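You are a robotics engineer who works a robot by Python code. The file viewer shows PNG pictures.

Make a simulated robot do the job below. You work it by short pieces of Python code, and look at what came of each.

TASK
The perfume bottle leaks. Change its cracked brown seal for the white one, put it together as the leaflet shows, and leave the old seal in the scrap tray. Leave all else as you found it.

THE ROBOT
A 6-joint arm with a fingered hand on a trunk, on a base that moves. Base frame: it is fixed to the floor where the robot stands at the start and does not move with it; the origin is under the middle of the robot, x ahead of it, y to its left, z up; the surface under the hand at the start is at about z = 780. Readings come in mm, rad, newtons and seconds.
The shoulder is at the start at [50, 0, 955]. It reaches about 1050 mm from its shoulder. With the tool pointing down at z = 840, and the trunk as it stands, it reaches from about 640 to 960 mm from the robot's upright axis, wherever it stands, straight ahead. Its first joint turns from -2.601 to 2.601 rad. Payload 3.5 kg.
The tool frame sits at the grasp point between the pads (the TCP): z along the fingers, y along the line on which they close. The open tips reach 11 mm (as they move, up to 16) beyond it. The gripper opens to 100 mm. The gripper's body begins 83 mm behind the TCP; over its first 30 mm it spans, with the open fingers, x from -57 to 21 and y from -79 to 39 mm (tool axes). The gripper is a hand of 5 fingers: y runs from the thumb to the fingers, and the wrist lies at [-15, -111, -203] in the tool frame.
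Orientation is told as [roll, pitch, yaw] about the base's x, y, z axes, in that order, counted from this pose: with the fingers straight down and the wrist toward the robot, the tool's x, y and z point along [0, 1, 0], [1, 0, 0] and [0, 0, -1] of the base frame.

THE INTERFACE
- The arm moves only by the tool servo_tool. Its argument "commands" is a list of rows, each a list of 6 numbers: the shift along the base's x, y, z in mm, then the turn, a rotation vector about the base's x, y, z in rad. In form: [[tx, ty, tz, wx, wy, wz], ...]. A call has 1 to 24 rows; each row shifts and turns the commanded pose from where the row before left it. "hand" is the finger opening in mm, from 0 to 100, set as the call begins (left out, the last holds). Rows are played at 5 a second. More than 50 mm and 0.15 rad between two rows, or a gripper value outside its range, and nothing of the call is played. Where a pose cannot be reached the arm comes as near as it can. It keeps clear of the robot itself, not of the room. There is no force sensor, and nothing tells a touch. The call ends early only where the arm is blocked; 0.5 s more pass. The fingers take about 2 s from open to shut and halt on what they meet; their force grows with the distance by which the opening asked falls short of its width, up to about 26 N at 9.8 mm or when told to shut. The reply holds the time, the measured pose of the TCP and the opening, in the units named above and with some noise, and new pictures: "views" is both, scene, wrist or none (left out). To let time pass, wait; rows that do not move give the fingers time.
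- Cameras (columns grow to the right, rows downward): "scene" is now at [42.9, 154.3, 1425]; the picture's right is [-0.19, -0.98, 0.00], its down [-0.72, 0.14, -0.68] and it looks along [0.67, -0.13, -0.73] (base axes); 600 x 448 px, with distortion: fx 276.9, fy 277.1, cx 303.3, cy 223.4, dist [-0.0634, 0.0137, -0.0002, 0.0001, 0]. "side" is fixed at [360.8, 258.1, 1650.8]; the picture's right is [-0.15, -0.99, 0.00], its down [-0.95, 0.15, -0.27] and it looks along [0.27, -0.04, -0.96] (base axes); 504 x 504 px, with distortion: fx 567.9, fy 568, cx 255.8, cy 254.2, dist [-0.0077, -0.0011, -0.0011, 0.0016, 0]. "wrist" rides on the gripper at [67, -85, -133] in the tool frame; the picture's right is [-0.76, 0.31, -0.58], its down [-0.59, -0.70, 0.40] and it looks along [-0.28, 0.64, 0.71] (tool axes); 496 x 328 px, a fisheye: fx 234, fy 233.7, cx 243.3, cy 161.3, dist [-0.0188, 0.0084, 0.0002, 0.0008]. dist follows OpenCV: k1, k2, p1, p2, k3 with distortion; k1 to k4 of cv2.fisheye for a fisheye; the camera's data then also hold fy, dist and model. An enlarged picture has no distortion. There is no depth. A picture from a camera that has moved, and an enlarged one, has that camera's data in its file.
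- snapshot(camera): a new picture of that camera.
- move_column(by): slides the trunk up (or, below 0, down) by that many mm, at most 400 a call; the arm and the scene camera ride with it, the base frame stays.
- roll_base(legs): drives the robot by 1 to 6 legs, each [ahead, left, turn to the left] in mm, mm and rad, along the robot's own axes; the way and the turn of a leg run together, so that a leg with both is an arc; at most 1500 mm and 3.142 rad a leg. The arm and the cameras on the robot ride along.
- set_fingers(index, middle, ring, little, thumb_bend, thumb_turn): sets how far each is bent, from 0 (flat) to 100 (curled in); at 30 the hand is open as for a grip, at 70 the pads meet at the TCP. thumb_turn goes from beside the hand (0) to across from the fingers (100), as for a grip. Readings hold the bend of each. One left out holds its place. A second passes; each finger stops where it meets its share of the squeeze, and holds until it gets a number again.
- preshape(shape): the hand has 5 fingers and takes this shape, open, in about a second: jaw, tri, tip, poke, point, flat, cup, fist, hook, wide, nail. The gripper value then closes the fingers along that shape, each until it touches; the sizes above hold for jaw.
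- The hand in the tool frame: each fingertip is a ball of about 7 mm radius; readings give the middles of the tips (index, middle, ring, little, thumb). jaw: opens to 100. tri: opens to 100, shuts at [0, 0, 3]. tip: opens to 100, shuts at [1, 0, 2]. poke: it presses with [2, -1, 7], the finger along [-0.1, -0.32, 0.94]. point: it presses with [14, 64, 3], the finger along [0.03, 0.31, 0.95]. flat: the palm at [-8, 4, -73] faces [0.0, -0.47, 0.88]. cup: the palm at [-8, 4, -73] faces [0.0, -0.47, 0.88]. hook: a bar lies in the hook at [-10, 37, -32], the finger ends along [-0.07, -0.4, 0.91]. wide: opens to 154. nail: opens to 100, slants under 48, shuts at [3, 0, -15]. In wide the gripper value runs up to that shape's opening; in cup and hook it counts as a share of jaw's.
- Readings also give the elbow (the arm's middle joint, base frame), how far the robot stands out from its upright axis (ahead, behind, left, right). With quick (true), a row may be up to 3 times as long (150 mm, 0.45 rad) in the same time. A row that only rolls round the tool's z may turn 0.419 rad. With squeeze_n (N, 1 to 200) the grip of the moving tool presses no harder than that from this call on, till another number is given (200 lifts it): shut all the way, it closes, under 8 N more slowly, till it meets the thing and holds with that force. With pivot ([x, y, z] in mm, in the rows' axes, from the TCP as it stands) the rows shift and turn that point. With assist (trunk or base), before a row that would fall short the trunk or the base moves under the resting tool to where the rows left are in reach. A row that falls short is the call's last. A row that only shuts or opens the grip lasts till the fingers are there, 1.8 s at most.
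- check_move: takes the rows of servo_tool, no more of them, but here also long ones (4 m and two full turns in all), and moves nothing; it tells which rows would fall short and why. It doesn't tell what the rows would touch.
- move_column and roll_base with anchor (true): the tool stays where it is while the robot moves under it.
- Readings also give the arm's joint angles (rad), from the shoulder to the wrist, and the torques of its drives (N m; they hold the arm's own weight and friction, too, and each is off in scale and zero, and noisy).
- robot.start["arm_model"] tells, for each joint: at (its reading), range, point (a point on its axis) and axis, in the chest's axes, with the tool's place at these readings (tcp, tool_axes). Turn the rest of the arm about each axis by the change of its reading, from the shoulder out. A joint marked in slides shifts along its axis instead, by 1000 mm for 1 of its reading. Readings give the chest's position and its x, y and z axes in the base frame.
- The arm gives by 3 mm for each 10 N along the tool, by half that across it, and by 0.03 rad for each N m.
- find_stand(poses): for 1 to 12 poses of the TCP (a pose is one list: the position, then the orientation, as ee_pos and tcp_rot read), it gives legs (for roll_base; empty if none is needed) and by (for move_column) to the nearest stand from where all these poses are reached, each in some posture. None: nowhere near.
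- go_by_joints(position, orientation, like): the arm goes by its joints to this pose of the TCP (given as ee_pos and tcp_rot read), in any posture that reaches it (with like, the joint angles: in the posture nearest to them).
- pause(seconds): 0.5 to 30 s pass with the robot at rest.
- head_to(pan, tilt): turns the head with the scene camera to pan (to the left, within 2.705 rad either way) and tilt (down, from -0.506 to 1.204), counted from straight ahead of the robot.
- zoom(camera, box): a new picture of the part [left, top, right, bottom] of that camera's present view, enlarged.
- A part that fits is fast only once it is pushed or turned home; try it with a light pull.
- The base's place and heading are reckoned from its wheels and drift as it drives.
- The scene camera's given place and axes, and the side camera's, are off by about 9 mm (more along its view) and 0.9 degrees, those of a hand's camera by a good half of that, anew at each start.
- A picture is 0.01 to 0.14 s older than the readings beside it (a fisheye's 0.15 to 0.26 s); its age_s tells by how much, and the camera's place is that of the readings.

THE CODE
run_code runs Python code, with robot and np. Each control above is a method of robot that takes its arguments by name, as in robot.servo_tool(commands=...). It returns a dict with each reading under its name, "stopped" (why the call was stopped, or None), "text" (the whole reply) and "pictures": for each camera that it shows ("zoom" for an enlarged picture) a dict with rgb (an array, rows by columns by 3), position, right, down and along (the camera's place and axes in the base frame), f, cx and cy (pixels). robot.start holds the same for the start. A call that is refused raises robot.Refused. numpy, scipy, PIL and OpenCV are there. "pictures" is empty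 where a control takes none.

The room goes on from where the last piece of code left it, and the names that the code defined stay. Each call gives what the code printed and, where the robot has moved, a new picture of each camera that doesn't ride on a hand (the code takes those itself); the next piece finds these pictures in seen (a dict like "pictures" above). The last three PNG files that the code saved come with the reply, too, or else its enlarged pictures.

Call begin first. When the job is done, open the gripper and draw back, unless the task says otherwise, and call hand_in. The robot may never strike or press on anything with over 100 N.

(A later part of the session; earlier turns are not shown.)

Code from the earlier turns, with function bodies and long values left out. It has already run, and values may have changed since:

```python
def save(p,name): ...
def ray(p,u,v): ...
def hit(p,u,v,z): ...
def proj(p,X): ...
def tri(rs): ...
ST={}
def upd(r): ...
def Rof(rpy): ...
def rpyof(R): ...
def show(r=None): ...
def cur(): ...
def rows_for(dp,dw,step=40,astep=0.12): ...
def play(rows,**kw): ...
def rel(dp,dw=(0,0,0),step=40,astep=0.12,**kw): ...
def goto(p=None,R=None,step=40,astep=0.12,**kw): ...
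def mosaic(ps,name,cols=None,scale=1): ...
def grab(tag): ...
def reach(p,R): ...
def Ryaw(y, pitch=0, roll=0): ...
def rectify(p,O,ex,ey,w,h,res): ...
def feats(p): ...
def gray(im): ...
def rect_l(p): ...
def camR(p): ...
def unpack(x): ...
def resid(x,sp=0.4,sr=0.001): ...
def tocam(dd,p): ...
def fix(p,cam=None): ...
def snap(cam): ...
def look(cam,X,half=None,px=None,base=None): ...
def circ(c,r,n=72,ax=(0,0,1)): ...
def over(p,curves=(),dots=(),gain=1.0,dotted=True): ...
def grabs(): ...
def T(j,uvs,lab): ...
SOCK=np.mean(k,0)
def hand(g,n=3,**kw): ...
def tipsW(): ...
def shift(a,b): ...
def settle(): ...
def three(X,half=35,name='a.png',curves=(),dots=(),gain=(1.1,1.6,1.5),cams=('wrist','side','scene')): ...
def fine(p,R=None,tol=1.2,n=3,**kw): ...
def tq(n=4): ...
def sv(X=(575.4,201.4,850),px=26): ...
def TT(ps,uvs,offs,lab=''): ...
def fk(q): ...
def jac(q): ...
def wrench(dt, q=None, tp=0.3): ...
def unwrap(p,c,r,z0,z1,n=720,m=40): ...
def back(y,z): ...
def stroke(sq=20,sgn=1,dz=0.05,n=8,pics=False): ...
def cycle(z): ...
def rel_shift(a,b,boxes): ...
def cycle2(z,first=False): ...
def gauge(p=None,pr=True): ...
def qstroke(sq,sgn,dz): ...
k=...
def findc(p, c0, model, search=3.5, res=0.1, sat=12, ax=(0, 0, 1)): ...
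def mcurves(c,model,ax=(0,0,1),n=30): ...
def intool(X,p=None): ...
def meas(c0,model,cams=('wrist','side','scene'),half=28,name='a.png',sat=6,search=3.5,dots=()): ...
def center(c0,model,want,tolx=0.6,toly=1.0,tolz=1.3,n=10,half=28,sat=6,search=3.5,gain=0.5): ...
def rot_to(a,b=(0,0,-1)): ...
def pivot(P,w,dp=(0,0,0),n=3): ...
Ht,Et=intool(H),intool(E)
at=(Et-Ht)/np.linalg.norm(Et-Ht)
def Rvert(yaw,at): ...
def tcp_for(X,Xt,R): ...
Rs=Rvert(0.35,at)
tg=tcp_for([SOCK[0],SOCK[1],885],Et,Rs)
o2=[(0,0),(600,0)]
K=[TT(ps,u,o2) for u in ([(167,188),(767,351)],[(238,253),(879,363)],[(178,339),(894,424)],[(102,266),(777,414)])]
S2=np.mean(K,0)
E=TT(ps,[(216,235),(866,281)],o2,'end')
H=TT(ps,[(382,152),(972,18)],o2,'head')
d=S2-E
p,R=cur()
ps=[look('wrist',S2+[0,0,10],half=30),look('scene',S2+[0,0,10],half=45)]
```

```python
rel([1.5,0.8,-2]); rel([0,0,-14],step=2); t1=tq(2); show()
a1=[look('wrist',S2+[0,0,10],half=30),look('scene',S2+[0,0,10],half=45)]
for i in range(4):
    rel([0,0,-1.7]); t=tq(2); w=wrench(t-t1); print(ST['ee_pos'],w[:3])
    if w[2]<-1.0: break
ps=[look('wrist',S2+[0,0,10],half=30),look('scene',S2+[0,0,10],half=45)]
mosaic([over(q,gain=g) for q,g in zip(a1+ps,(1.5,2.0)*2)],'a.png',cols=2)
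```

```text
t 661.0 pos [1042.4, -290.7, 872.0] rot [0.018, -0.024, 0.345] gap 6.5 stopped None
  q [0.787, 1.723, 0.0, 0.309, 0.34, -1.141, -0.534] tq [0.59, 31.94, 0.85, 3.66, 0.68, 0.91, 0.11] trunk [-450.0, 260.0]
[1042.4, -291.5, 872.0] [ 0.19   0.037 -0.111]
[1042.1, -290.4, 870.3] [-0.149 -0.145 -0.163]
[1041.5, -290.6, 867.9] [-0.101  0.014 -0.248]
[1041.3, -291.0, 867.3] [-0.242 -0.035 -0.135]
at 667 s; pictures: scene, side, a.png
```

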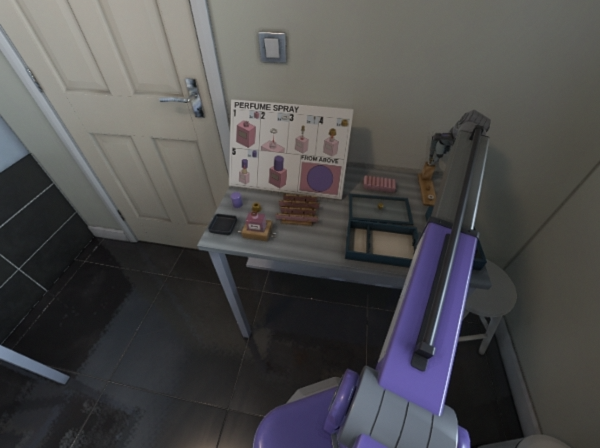

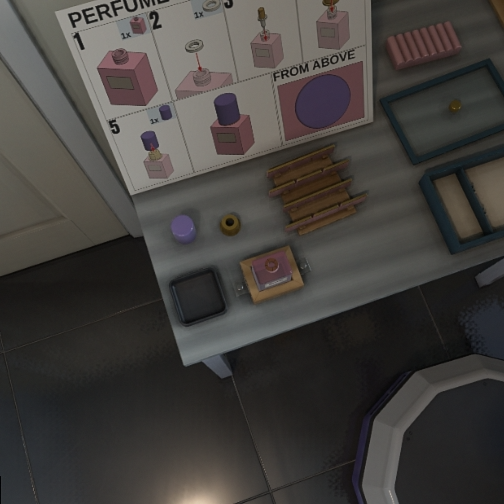

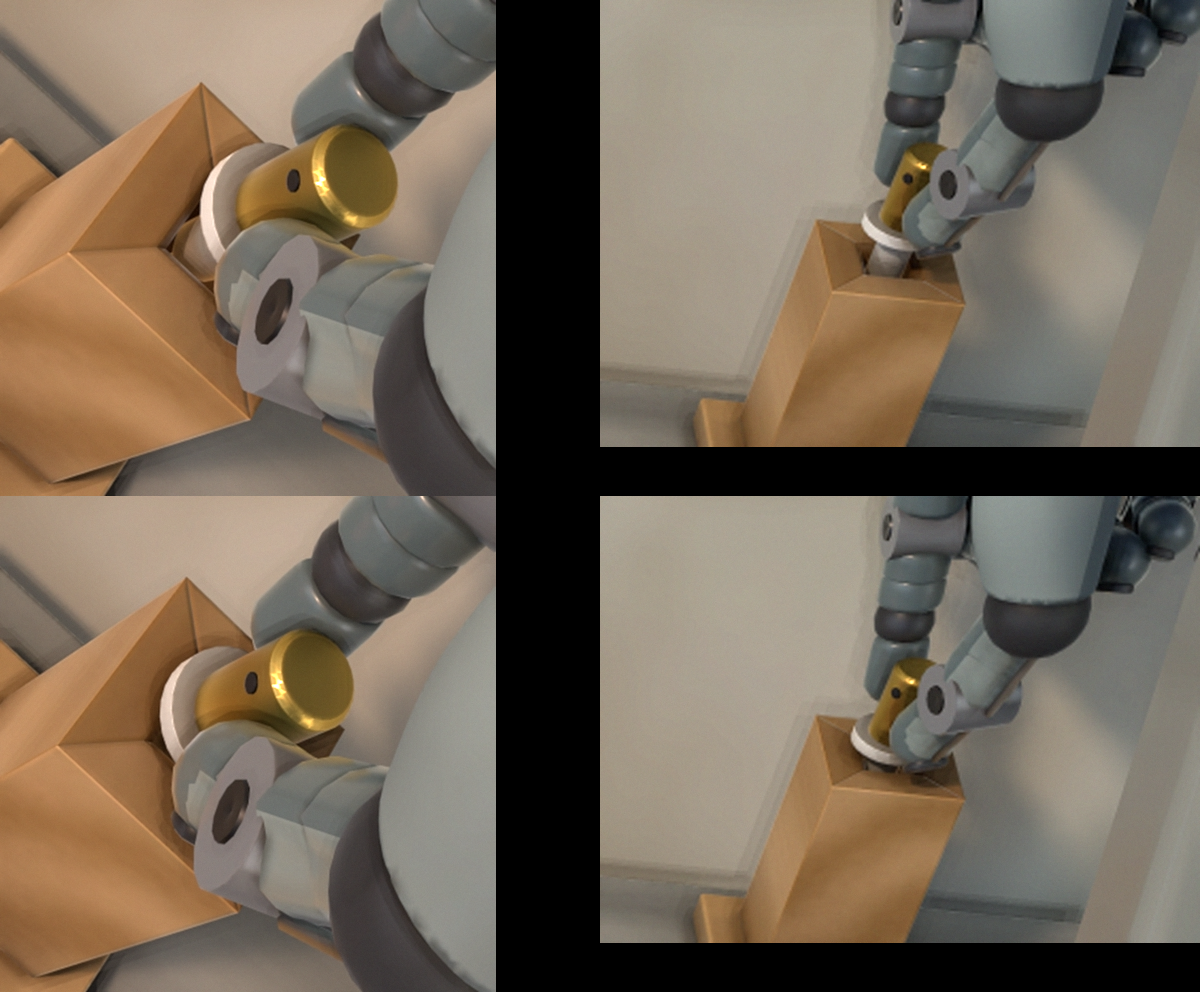

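```python
for i in range(3):
    rel([0,0,-1.0]); t=tq(2); w=wrench(t-t1); print(ST['ee_pos'],w[:3])
    if w[2]<-0.9: break
PUT=cur()
hand(24,7); settle()
a1=[look('wrist',S2+[0,0,10],half=30),look('scene',S2+[0,0,10],half=45)]
rel([0,0,30],step=6); rel([-20,0,30],step=15); settle()
ps=[look('wrist',S2+[0,0,10],half=30),look('scene',S2+[0,0,10],half=45)]
mosaic([over(q,gain=g) for q,g in zip(a1+ps,(1.5,2.0)*2)],'a.png',cols=2)
```

```text
[1041.1, -290.0, 866.4] [-0.242  0.018 -0.086]
[1042.8, -292.5, 865.0] [-0.245  0.022 -0.74 ]
[1041.6, -292.3, 865.3] [-0.392 -0.132 -3.249]
at 677 s; pictures: scene, side, a.png
```

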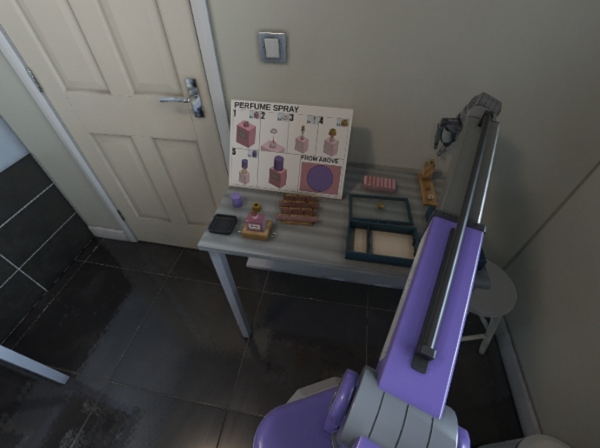

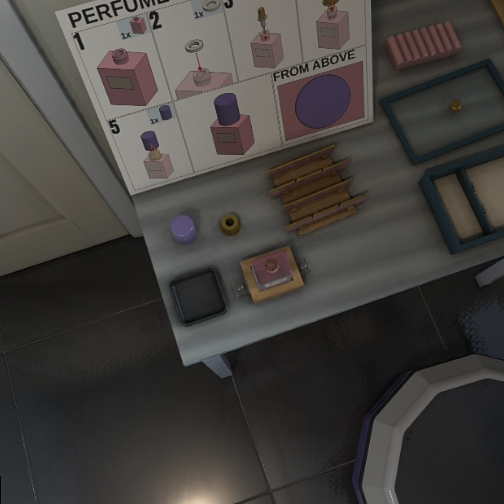

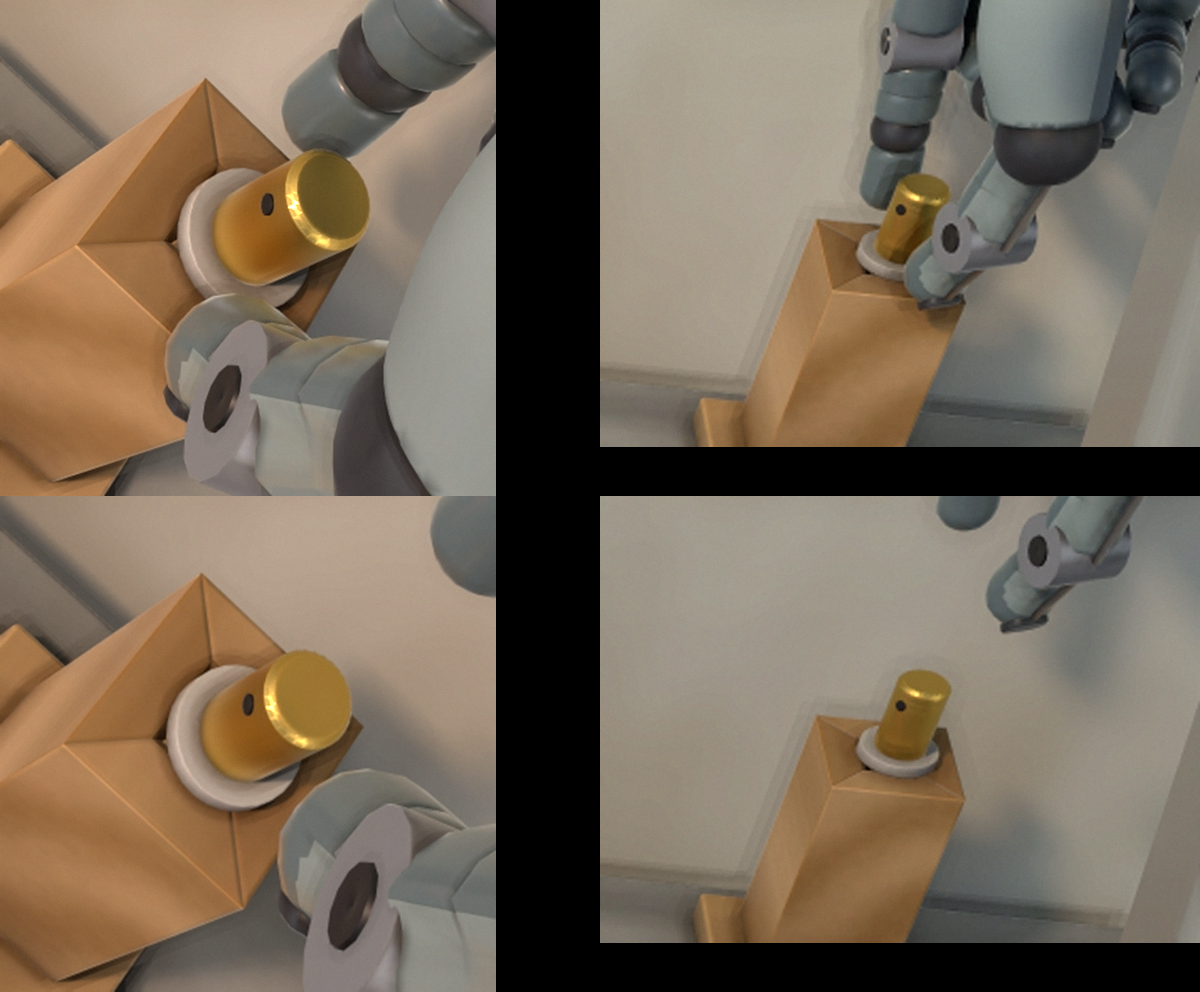

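```python
goto([760,-140,960],Ryaw(0.5)); hand(30,2)
SC=np.array([573.8,202.9,863.0])
goto([*SC[:2],930],Ryaw(1.45)); settle()
M_SEAL=[(0,9.5),(0,4.9)]
o=meas(SC,M_SEAL,half=24,name='b.png')
SC[:2]=np.mean(o,0)[:2]
goto([*SC[:2],885],Ryaw(1.45),step=15); rel([0,0,-19.5],step=6); settle(); show()
ok=center(SC,M_SEAL,np.array([0.2,-1.3,2.3]),half=24,tolz=0.8)
print(ST['fingertips'])
o=meas(SC,M_SEAL,half=26,dots=list(tipsW()[[0,4]]))
```

```text
wrist [574.5 202.9 863. ] 0.64 tool [ 2.989  0.02  74.097]
side [574.3 203.  863. ] 0.59 tool [ 3.2    0.095 74.097]
scene [573.6 203.  863. ] 0.6 tool [ 3.895  0.009 74.096]
t 692.2 pos [574.3, 204.6, 862.8] rot [-0.001, 0.001, 1.449] gap 24.8 stopped None
  q [-0.028, 1.778, 0.0, 0.054, 0.454, -1.314, -0.794] tq [0.61, 22.0, 0.76, 5.5, 0.82, 0.72, 0.11] trunk [-450.0, 260.0]
  [574.3, 204.6, 862.8] [574.433 203.267 863.   ] 0.66 err [-0.495 -0.007 -2.498]
  [573.5, 203.1, 862.7] [574.733 204.167 863.   ] 0.62 err [-1.295  2.508 -2.6  ]
  [574.0, 204.4, 863.0] [574.233 203.967 863.   ] 0.64 err [-0.484  0.898 -2.299]
  [574.9, 206.2, 865.5] [573.233 202.767 863.   ] 0.64 err [ 1.04  -2.308  0.202]
  [573.6, 202.9, 865.2] [573.033 203.267 863.   ] 0.65 err [ 0.409  1.597 -0.101]
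  [572.9, 205.1, 863.7] [574.933 204.167 863.   ] 0.66 err [-2.331  0.621 -1.597]
  [574.9, 206.6, 865.2] [575.433 202.367 863.   ] 0.65 err [-1.242 -2.835 -0.095]
  [575.9, 202.7, 866.8] [573.133 201.567 863.   ] 0.61 err [ 2.412 -0.157  1.499]
  [574.7, 203.1, 864.9] [574.533 203.967 863.   ] 0.66 err [ 0.073  2.142 -0.401]
  [573.9, 204.0, 864.3] [573.633 202.667 863.   ] 0.63 err [-0.096 -0.055 -0.999]
not converged
[[-0.1, 20.8, 4.4], [-8.5, -12.4, -32.8], [-22.8, -16.8, -40.9], [-33.0, -15.5, -49.2], [-0.2, -23.4, 2.8]]
wrist [573.733 202.667 863.   ] 0.65 tool [ 0.005 -1.342  1.301]
side [573.733 203.067 863.   ] 0.5 tool [ 0.053 -0.945  1.301]
scene [573.533 203.167 863.   ] 0.57 tool [ 0.264 -0.87   1.301]
at 705 s; pictures: scene, side, b.png, a.png
```

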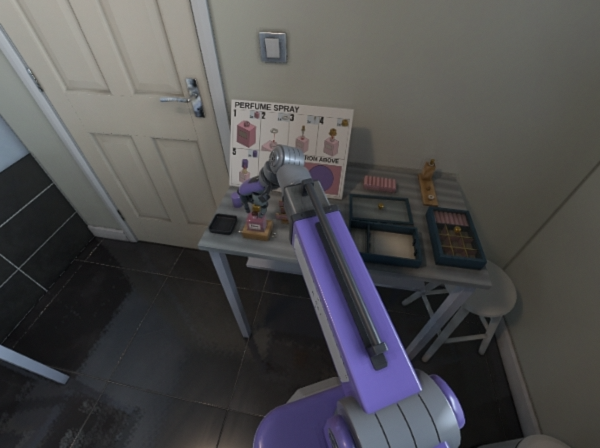

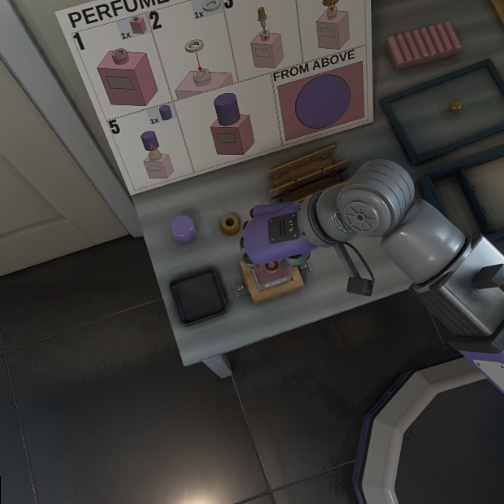

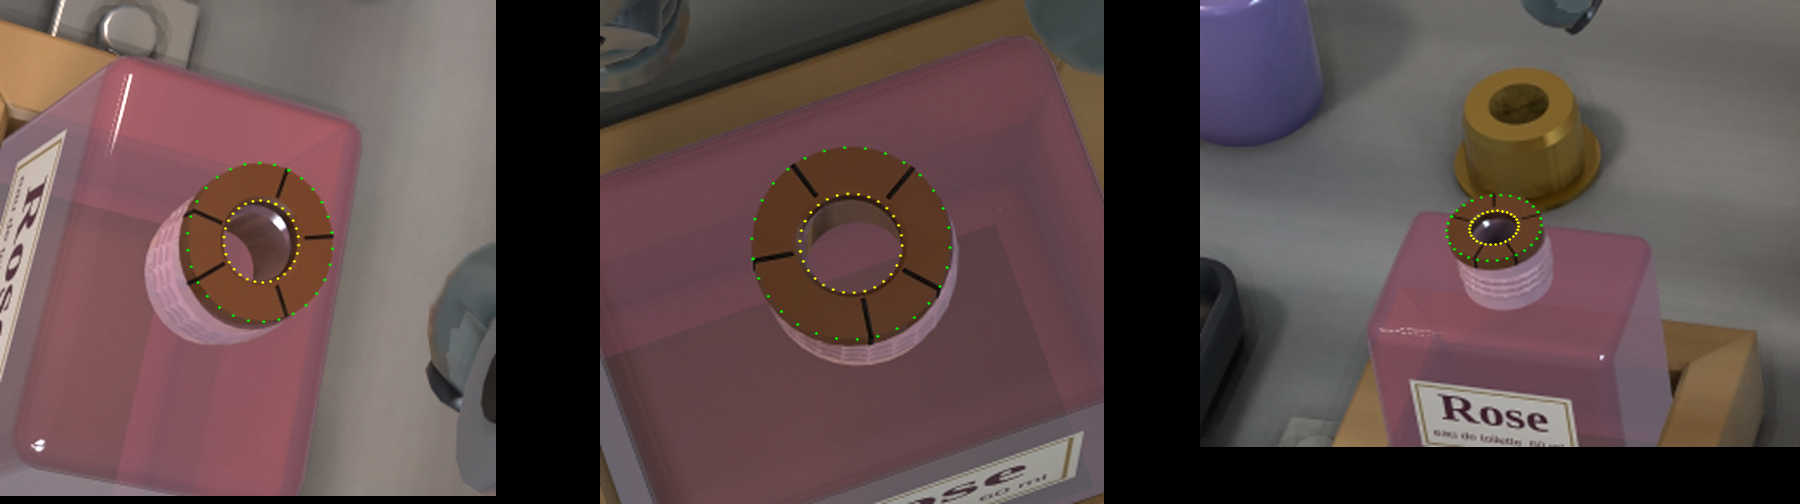

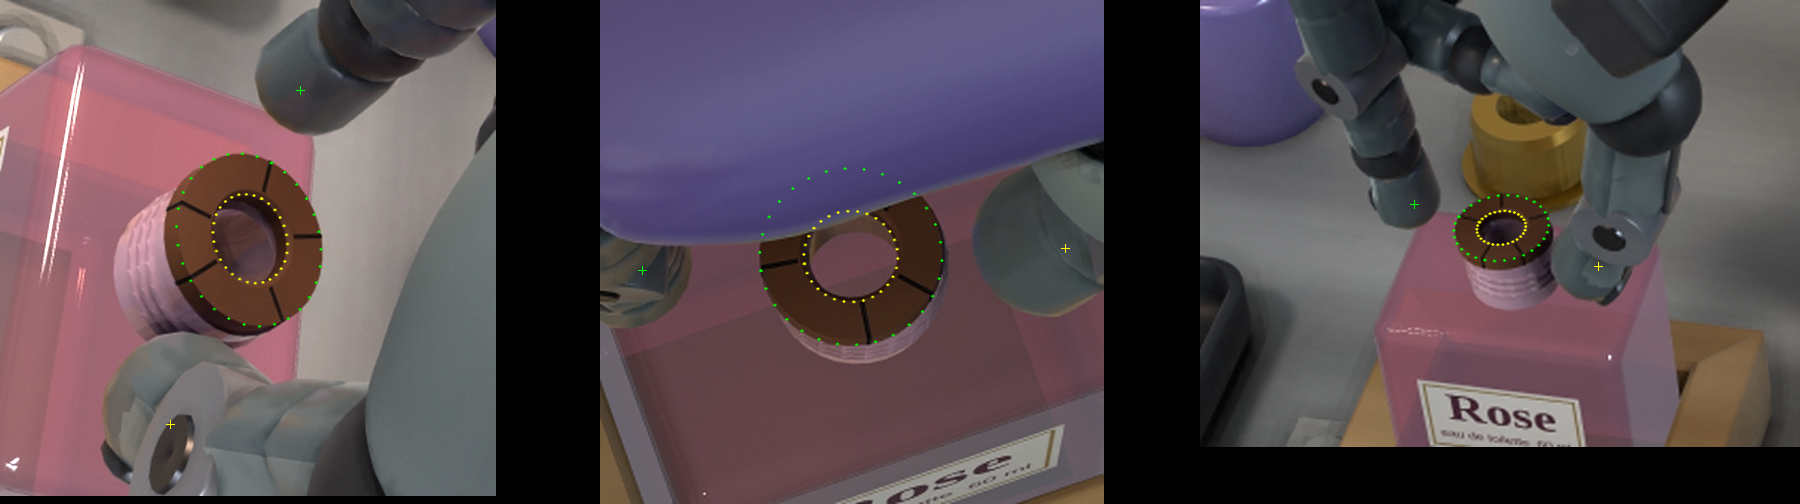

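```python
def center(c0,model,want,tolx=0.7,toly=1.0,tolz=0.8,n=24,half=28,sat=6,search=3.5,pr=False):
    c0=np.array(c0,float)
    for i in range(n):
        p=look('wrist',c0+[0,0,np.mean([m[0] for m in model])],half=half); X,s=findc(p,c0,model,sat=sat,search=search,res=0.15); e=intool(X)-want
        good=abs(e[0])<tolx and abs(e[1])<toly and abs(e[2])<tolz
        if pr or good or i==n-1: print(' ',i,ST['ee_pos'],X,round(s,2),'err',e)
        if good: return True
        g=max(0.25,0.8/(1+0.5*i)) if np.linalg.norm(e)<3 else 0.7
        if i<n-1: rel(cur()[1]@e*g); rel([0,0,0]); settle()
    print('not converged'); return False
SC=np.array([573.8,203.0,863.0])
if center(SC,M_SEAL,np.array([0.1,-1.2,2.6]),half=24,tolz=0.6):
    hand(0,12,squeeze_n=4); settle(); show(); print(ST['fingertips'])
ps=[look(c,SC,half=26) for c in ('wrist','side','scene')]
mosaic([over(p,mcurves(SC,M_SEAL),gain=1.4) for p in ps],'a.png')
```

```text
13 [575.0, 202.8, 865.8] [574.95 202.5  863.  ] 0.64 err [-0.084  0.899  0.2  ]
t 724.7 pos [574.9, 202.5, 866.1] rot [-0.001, 0.001, 1.449] gap 13.6 stopped None
  q [-0.028, 1.787, 0.0, 0.054, 0.452, -1.321, -0.791] tq [0.29, 20.95, 0.79, 5.84, 0.96, 0.88, 0.09] trunk [-450.0, 260.0]
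[[2.1, 12.9, 3.5], [-7.9, -15.1, -42.6], [-22.9, -19.3, -50.4], [-32.3, -17.9, -57.8], [-0.2, -14.1, 2.6]]
at 725 s; pictures: scene, side, a.png
```

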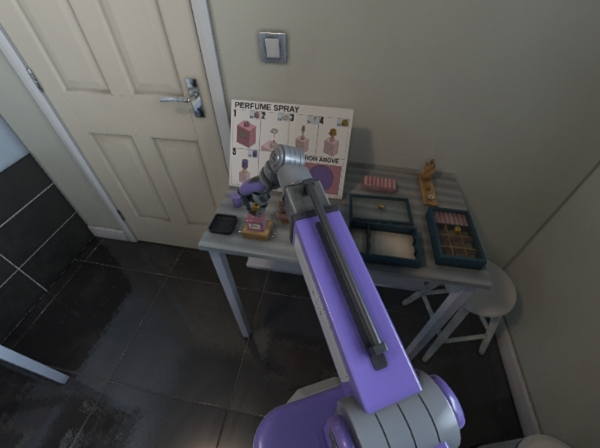

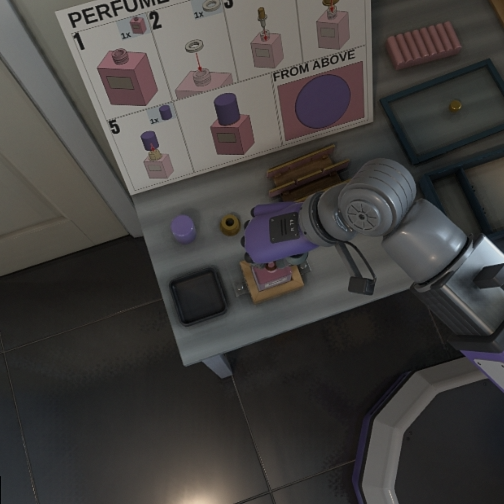

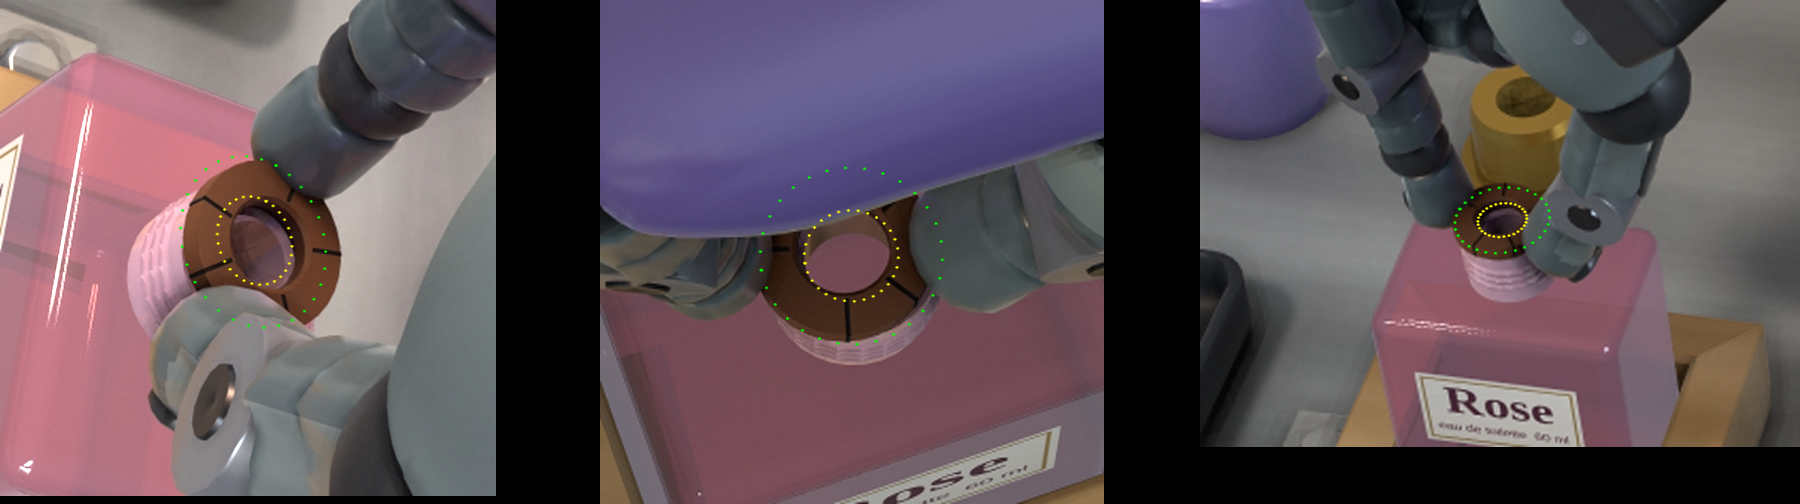

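```python
rel([0,0,4],step=1.3); settle(); show(); print(ST['fingertips'])
ps=[look(c,SC,half=26) for c in ('wrist','side')]+[look('scene',SC,px=9)]
mosaic([over(p,gain=1.5) for p in ps],'a.png')
```

```text
t 726.3 pos [574.4, 203.2, 870.0] rot [-0.001, 0.001, 1.449] gap 13.2 stopped None
  q [-0.03, 1.792, 0.0, 0.056, 0.452, -1.326, -0.785] tq [0.71, 21.37, 0.79, 5.32, 0.84, 0.71, 0.11] trunk [-450.0, 260.0]
[[2.1, 12.9, 3.5], [-7.9, -15.1, -42.6], [-22.9, -19.3, -50.4], [-32.3, -17.9, -57.8], [-0.2, -14.1, 2.6]]
at 726 s; pictures: scene, side, a.png
```

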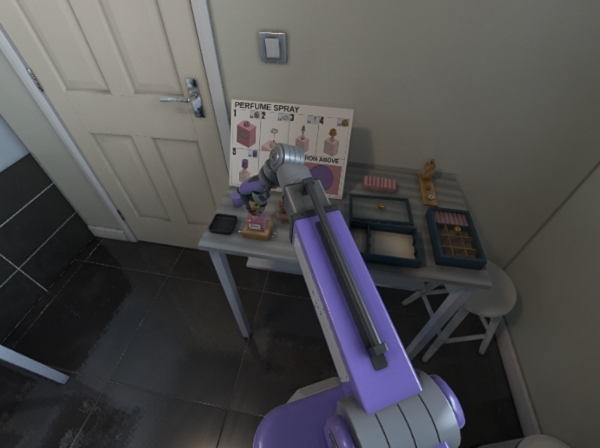

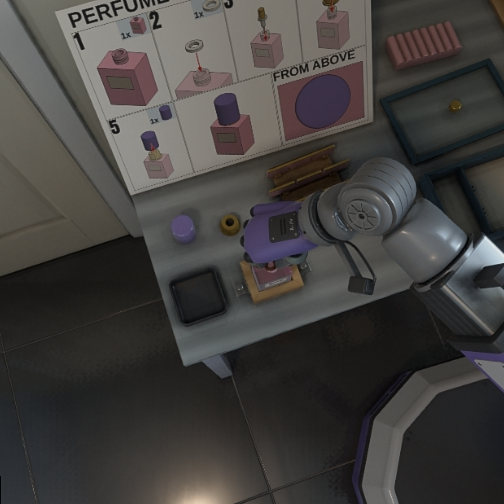

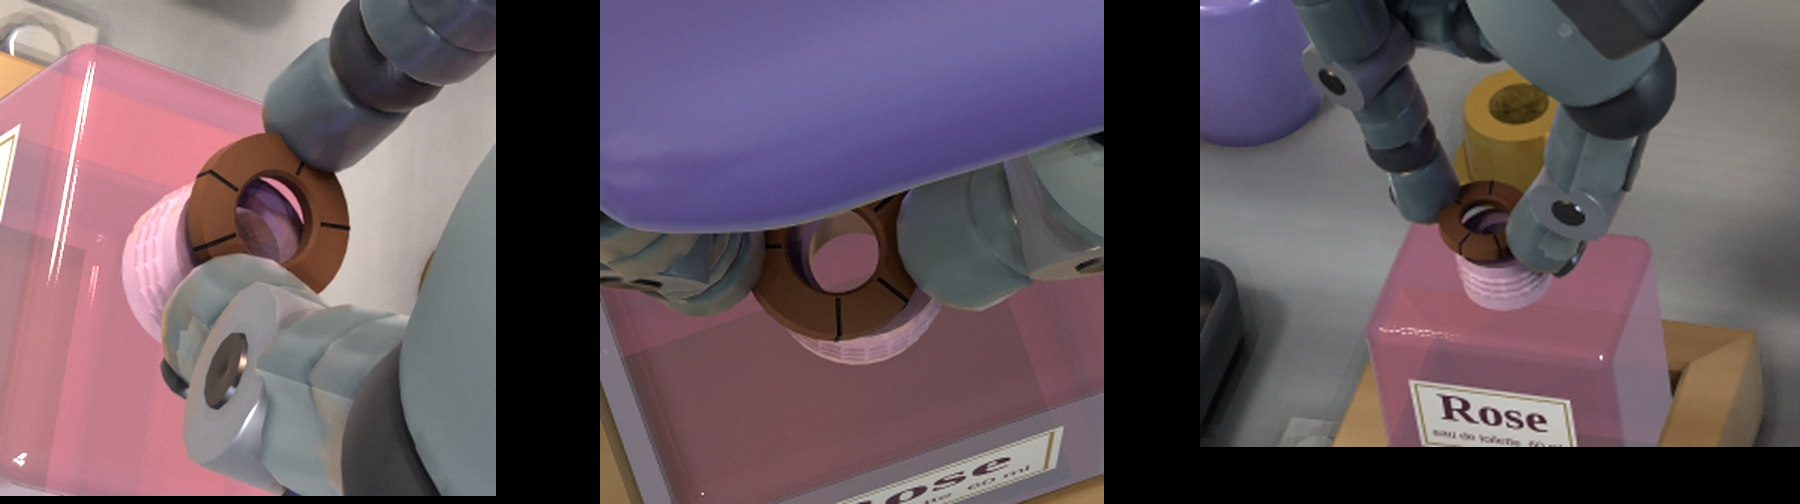

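```python
rel([0,0,25],step=4); settle()
TR=np.array([561.,317.])
goto([*TR,895],Ryaw(0.7),step=14,astep=0.07); goto([*TR,825],step=10); settle(); show()
ps=[look(c,[*TR,800],half=60) for c in ('wrist','side','scene')]
p,R=cur()
mosaic([over(q,[circ([p[0],p[1],783],9.5,24),circ([p[0],p[1],795],33,36)],gain=1.5) for q in ps],'a.png')
```

```text
t 733.9 pos [559.7, 319.1, 823.6] rot [0.0, 0.0, 0.706] gap 0.0 stopped None
  q [-0.332, 1.698, 0.0, 0.091, -0.182, -1.073, 0.302] tq [0.59, 23.46, 0.78, 2.94, -0.11, 1.02, 0.12] trunk [-450.0, 260.0]
at 734 s; pictures: scene, side, a.png
```

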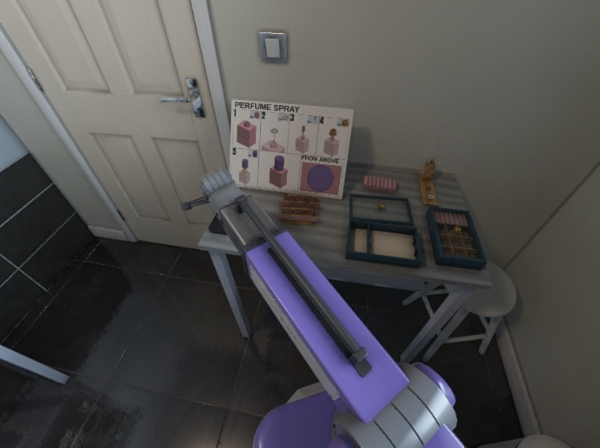

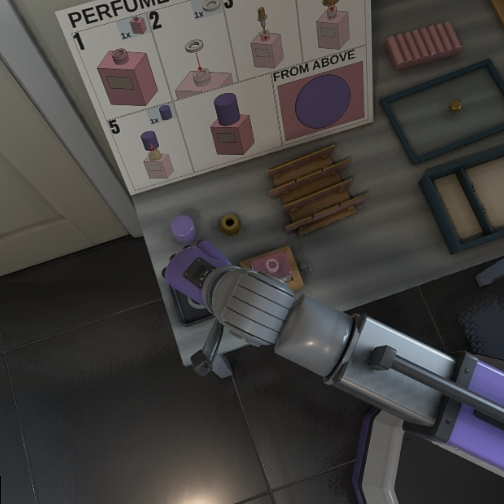

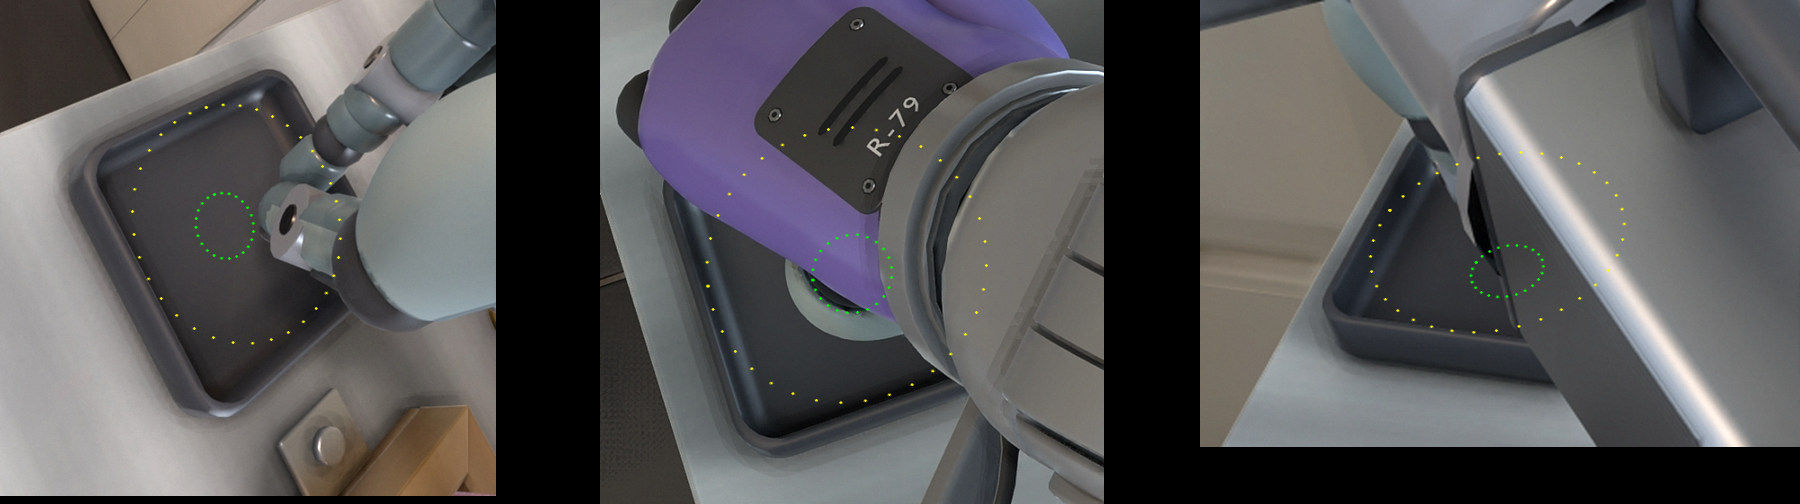

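```python
rel([0,0,130],step=25); settle(); w1=snap('wrist'); w1z=look('wrist',[570,250,790],half=130)
goto([660,90,980],Ryaw(0.8)); settle(); w2=look('wrist',[590,230,790],half=130)
goto([720,-120,1000],Ryaw(0.3)); settle()
s1=look('side',[590,240,790],half=160); s2=look('scene',[590,240,790],half=170)
mosaic([over(q,gain=1.4) for q in (w1z,w2,s1,s2)],'a.png',cols=2)
```

```text
at 743 s; pictures: scene, side, a.png
```

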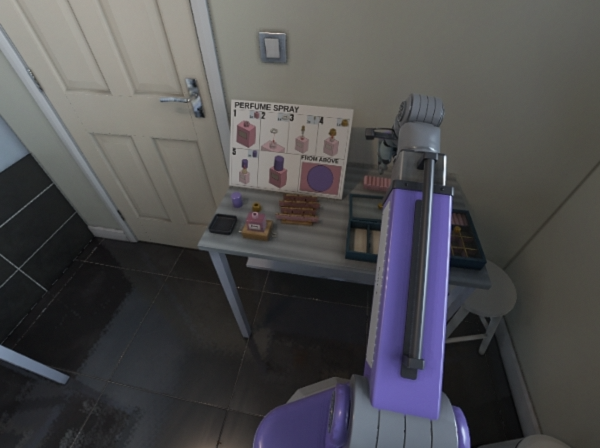

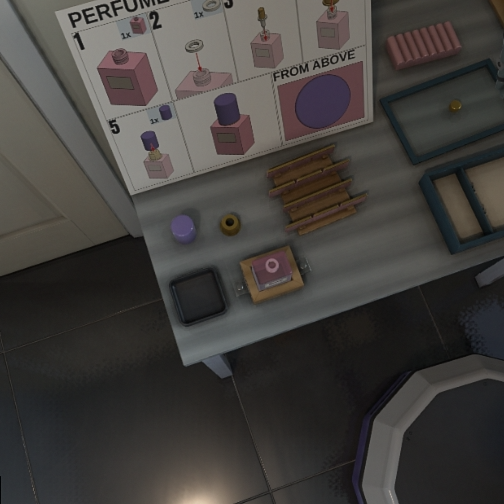

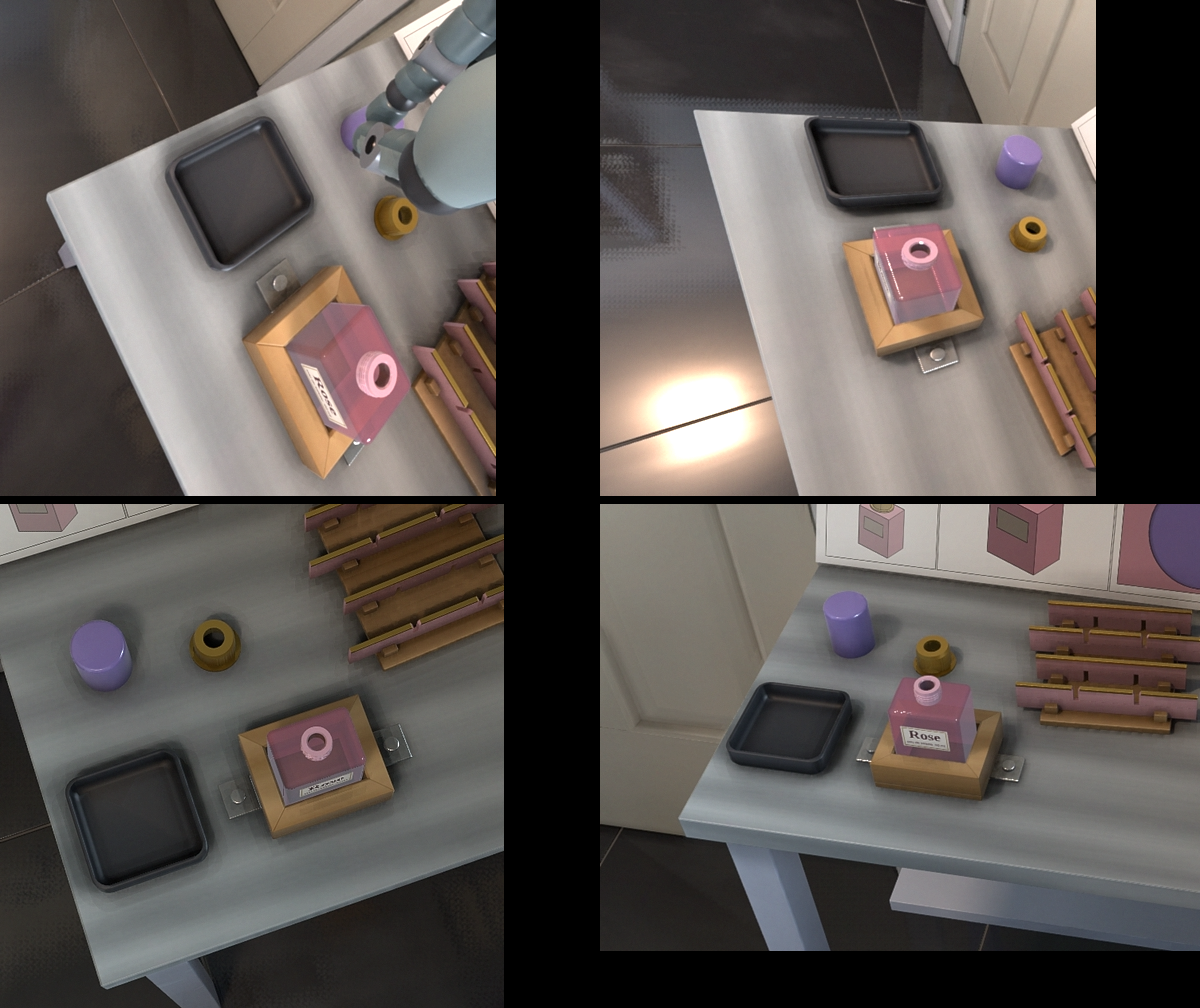

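```python
def zb(cam,box):
    z=robot.zoom(camera=cam,box=list(map(int,box)))['pictures']['zoom']; z['cam']=cam; z['tcp']=cur(); return fix(z)
tiles=[zb('side',[x,y,x+168,y+168]) for y in (168,336) for x in (0,168,336)]
mosaic([over(q,gain=2.2) for q in tiles],'a.png',cols=3)
tiles2=[zb('side',[x,0,x+168,168]) for x in (0,168,336)]
mosaic([over(q,gain=1.6) for q in tiles2],'b.png',cols=3)
```

```text
at 746 s; pictures: a.png, b.png
```

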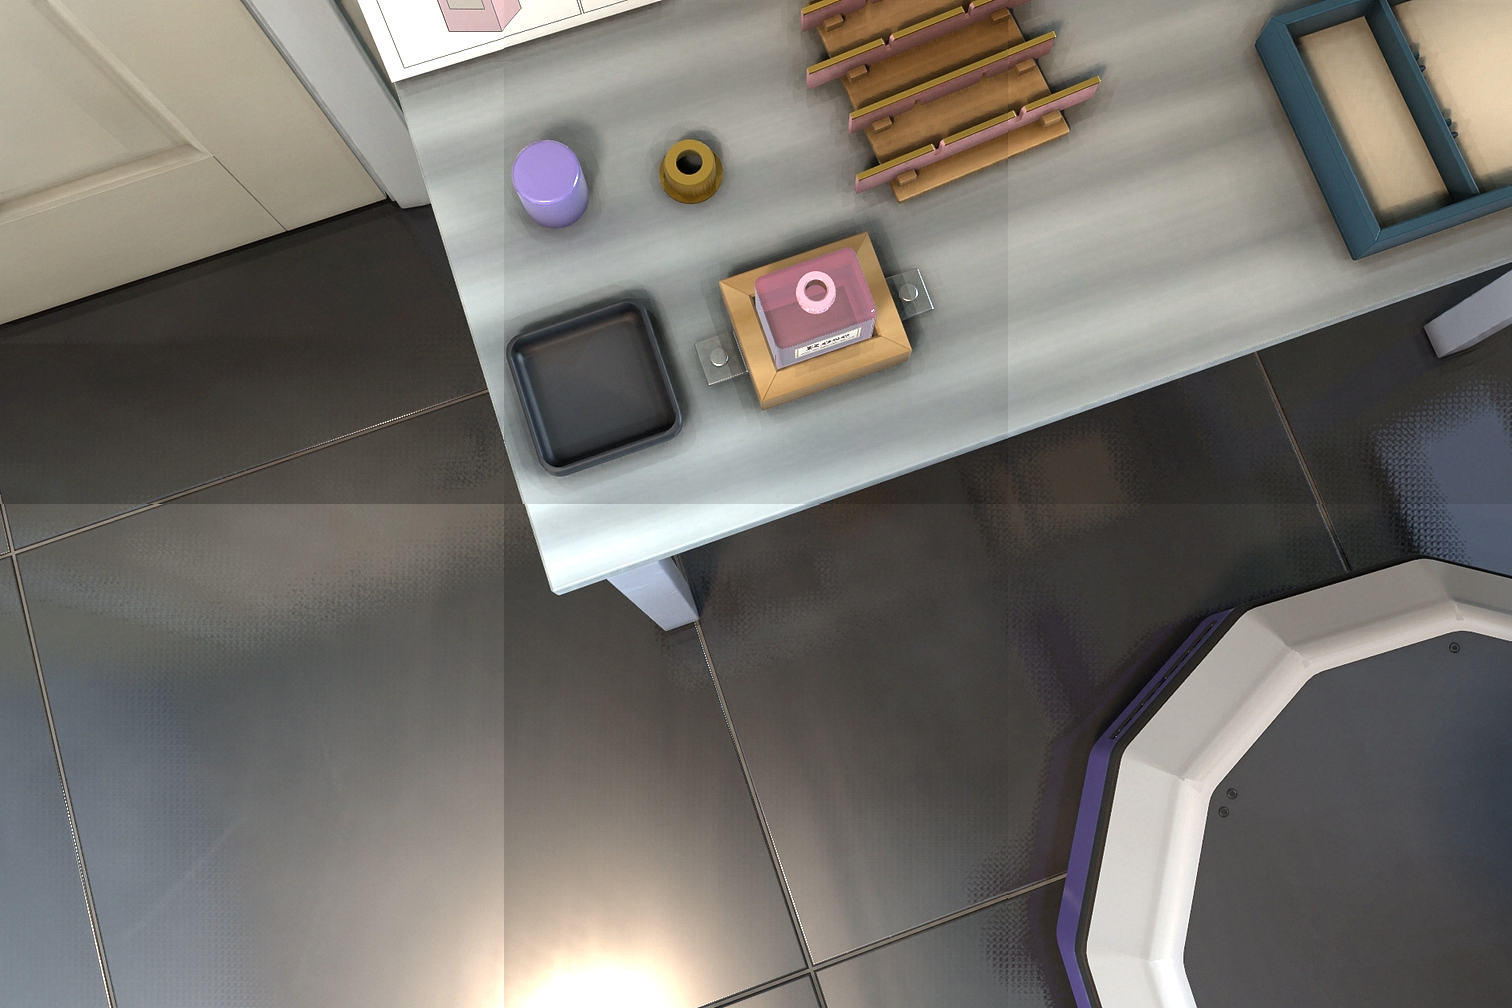

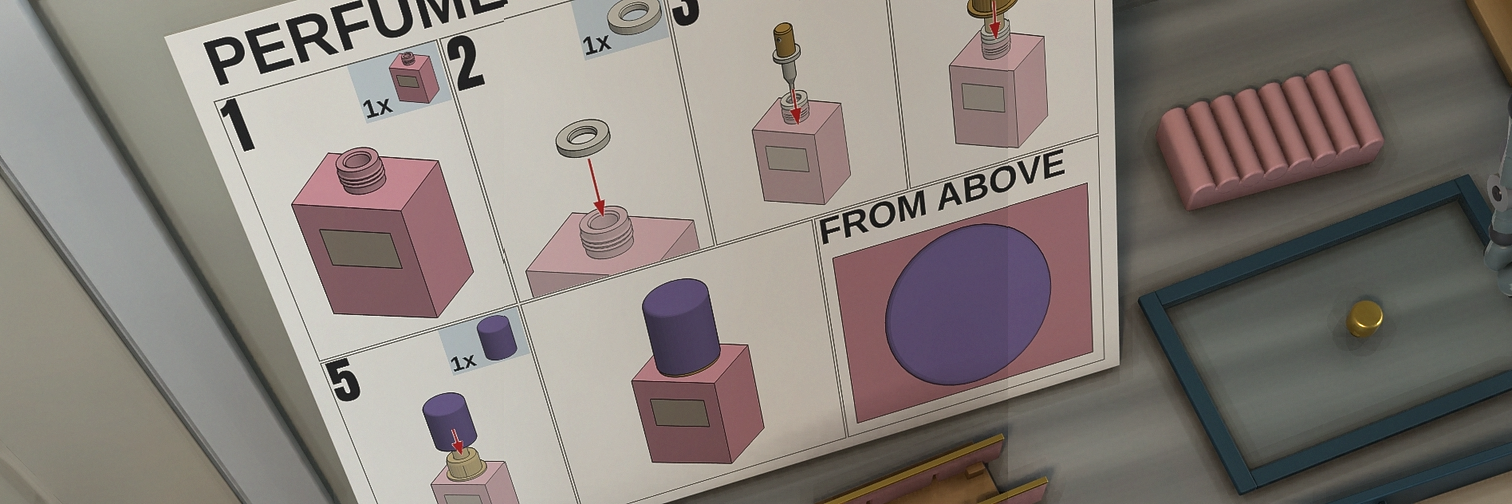

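```python
p,R=cur()
h=[look('wrist',p+[0,0,30],half=60),look('scene',p+[0,0,40],half=80)]
mosaic([over(q,gain=1.6) for q in h],'b.png')
tiles=[zb('scene',[x,y,x+134,y+100]) for y in (200,300) for x in (0,120,240)]+[zb('scene',[x,348,x+134,448]) for x in (0,120)]+[zb('scene',[420,270,554,370])]
mosaic([over(q,gain=2.0) for q in tiles],'a.png',cols=3)
```

```text
at 749 s; pictures: b.png, a.png
```

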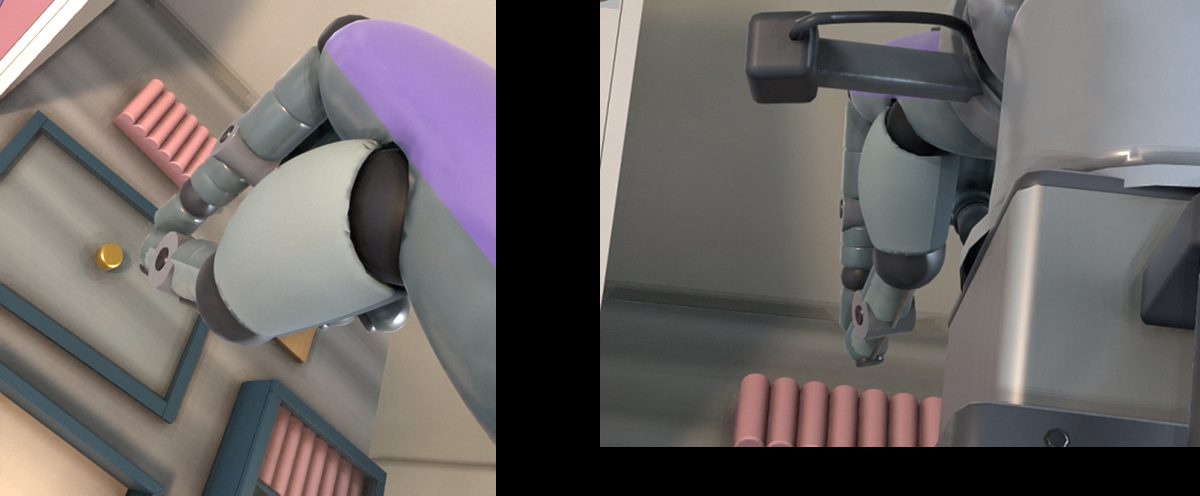

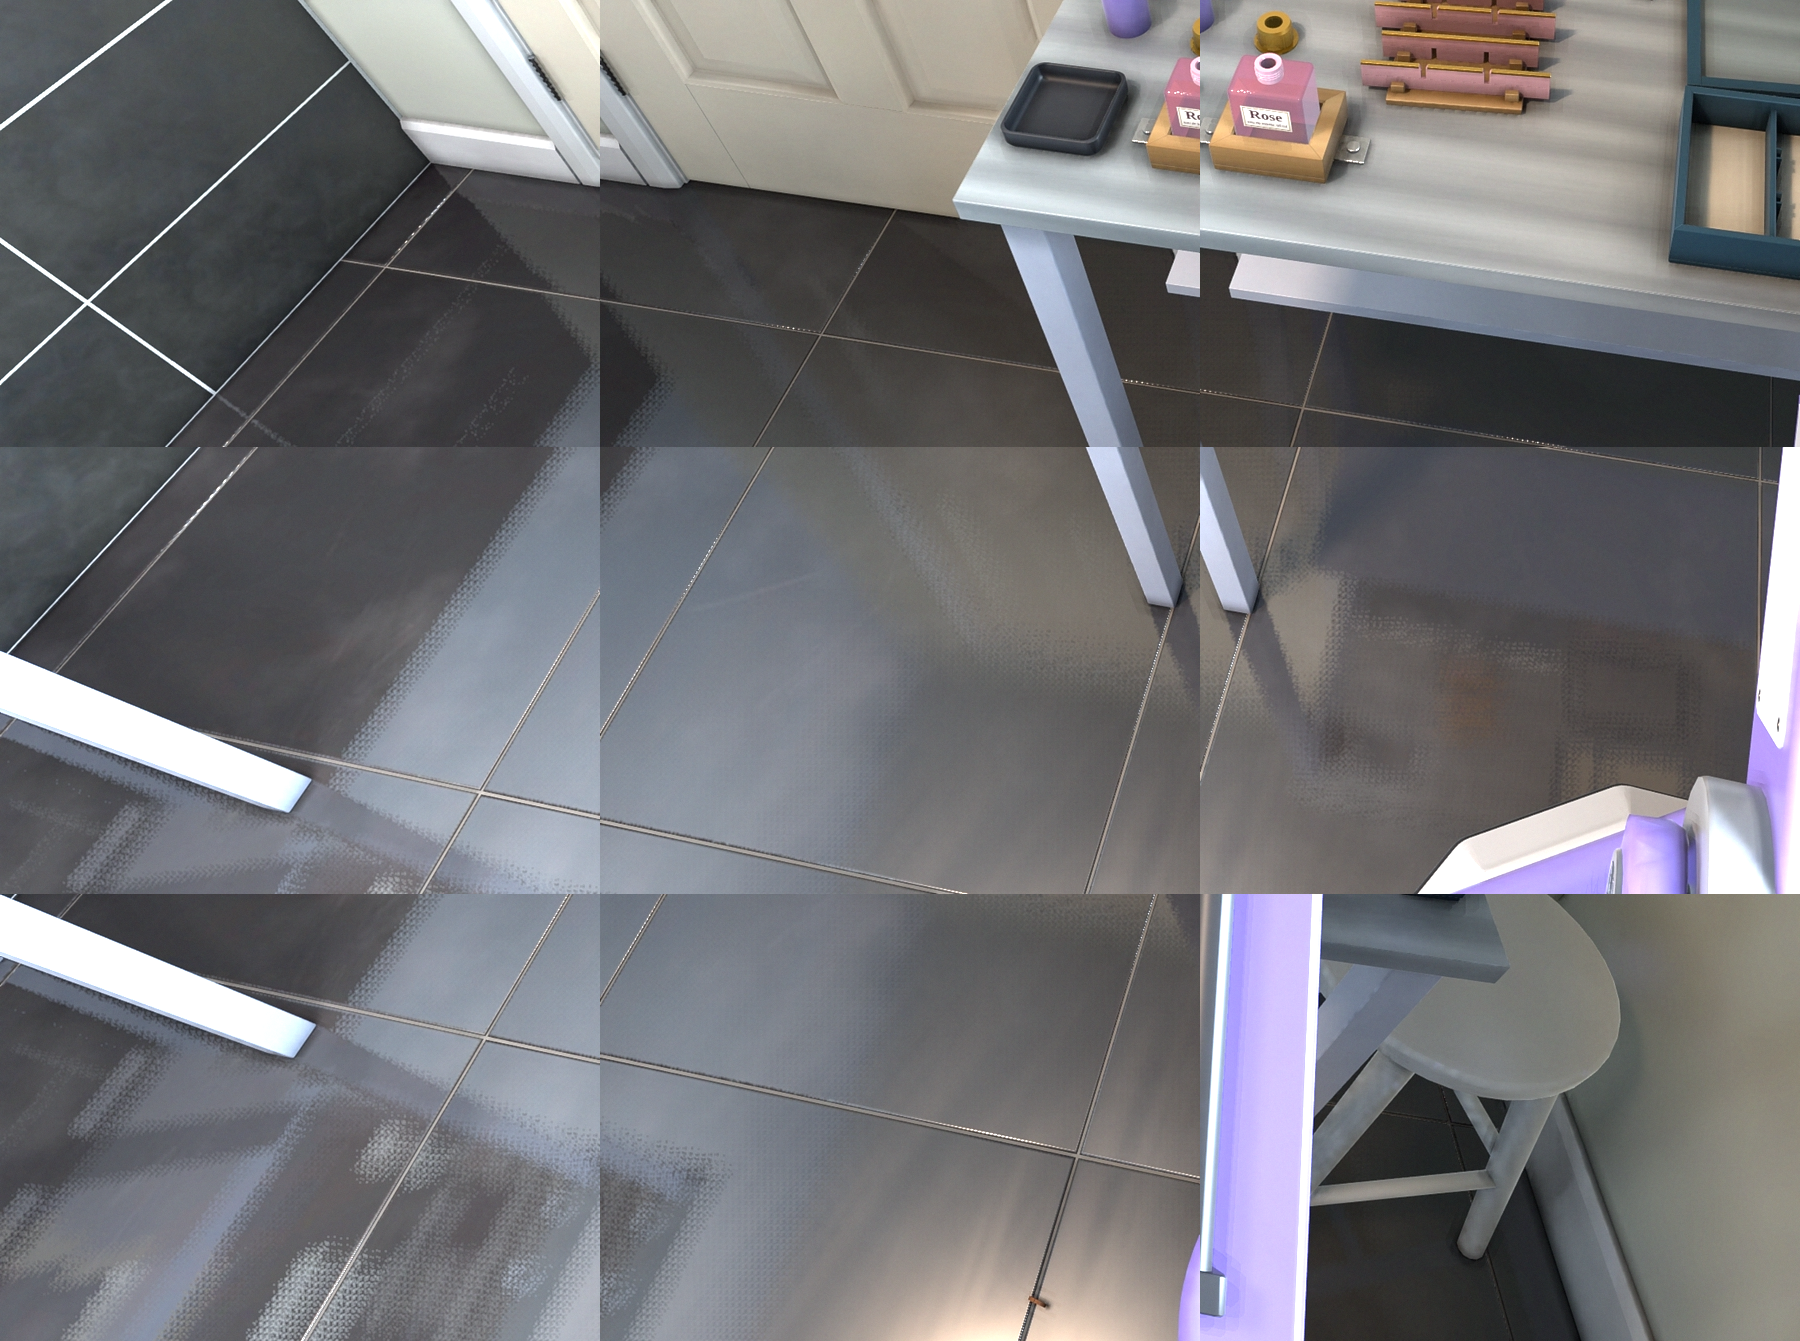

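```python
z=zb('scene',[206,428,230,446]); 
print(hit(tiles[7],438,408,5))
mosaic([over(z,gain=1.6)],'a.png')
print(ST['robot x, y, heading'],ST['trunk travel left (down, up)'])
```

```text
[ 50.97  233.436   5.   ]
[124.1, -262.9, 0.642] [-450.0, 260.0]
at 751 s; pictures: a.png
```

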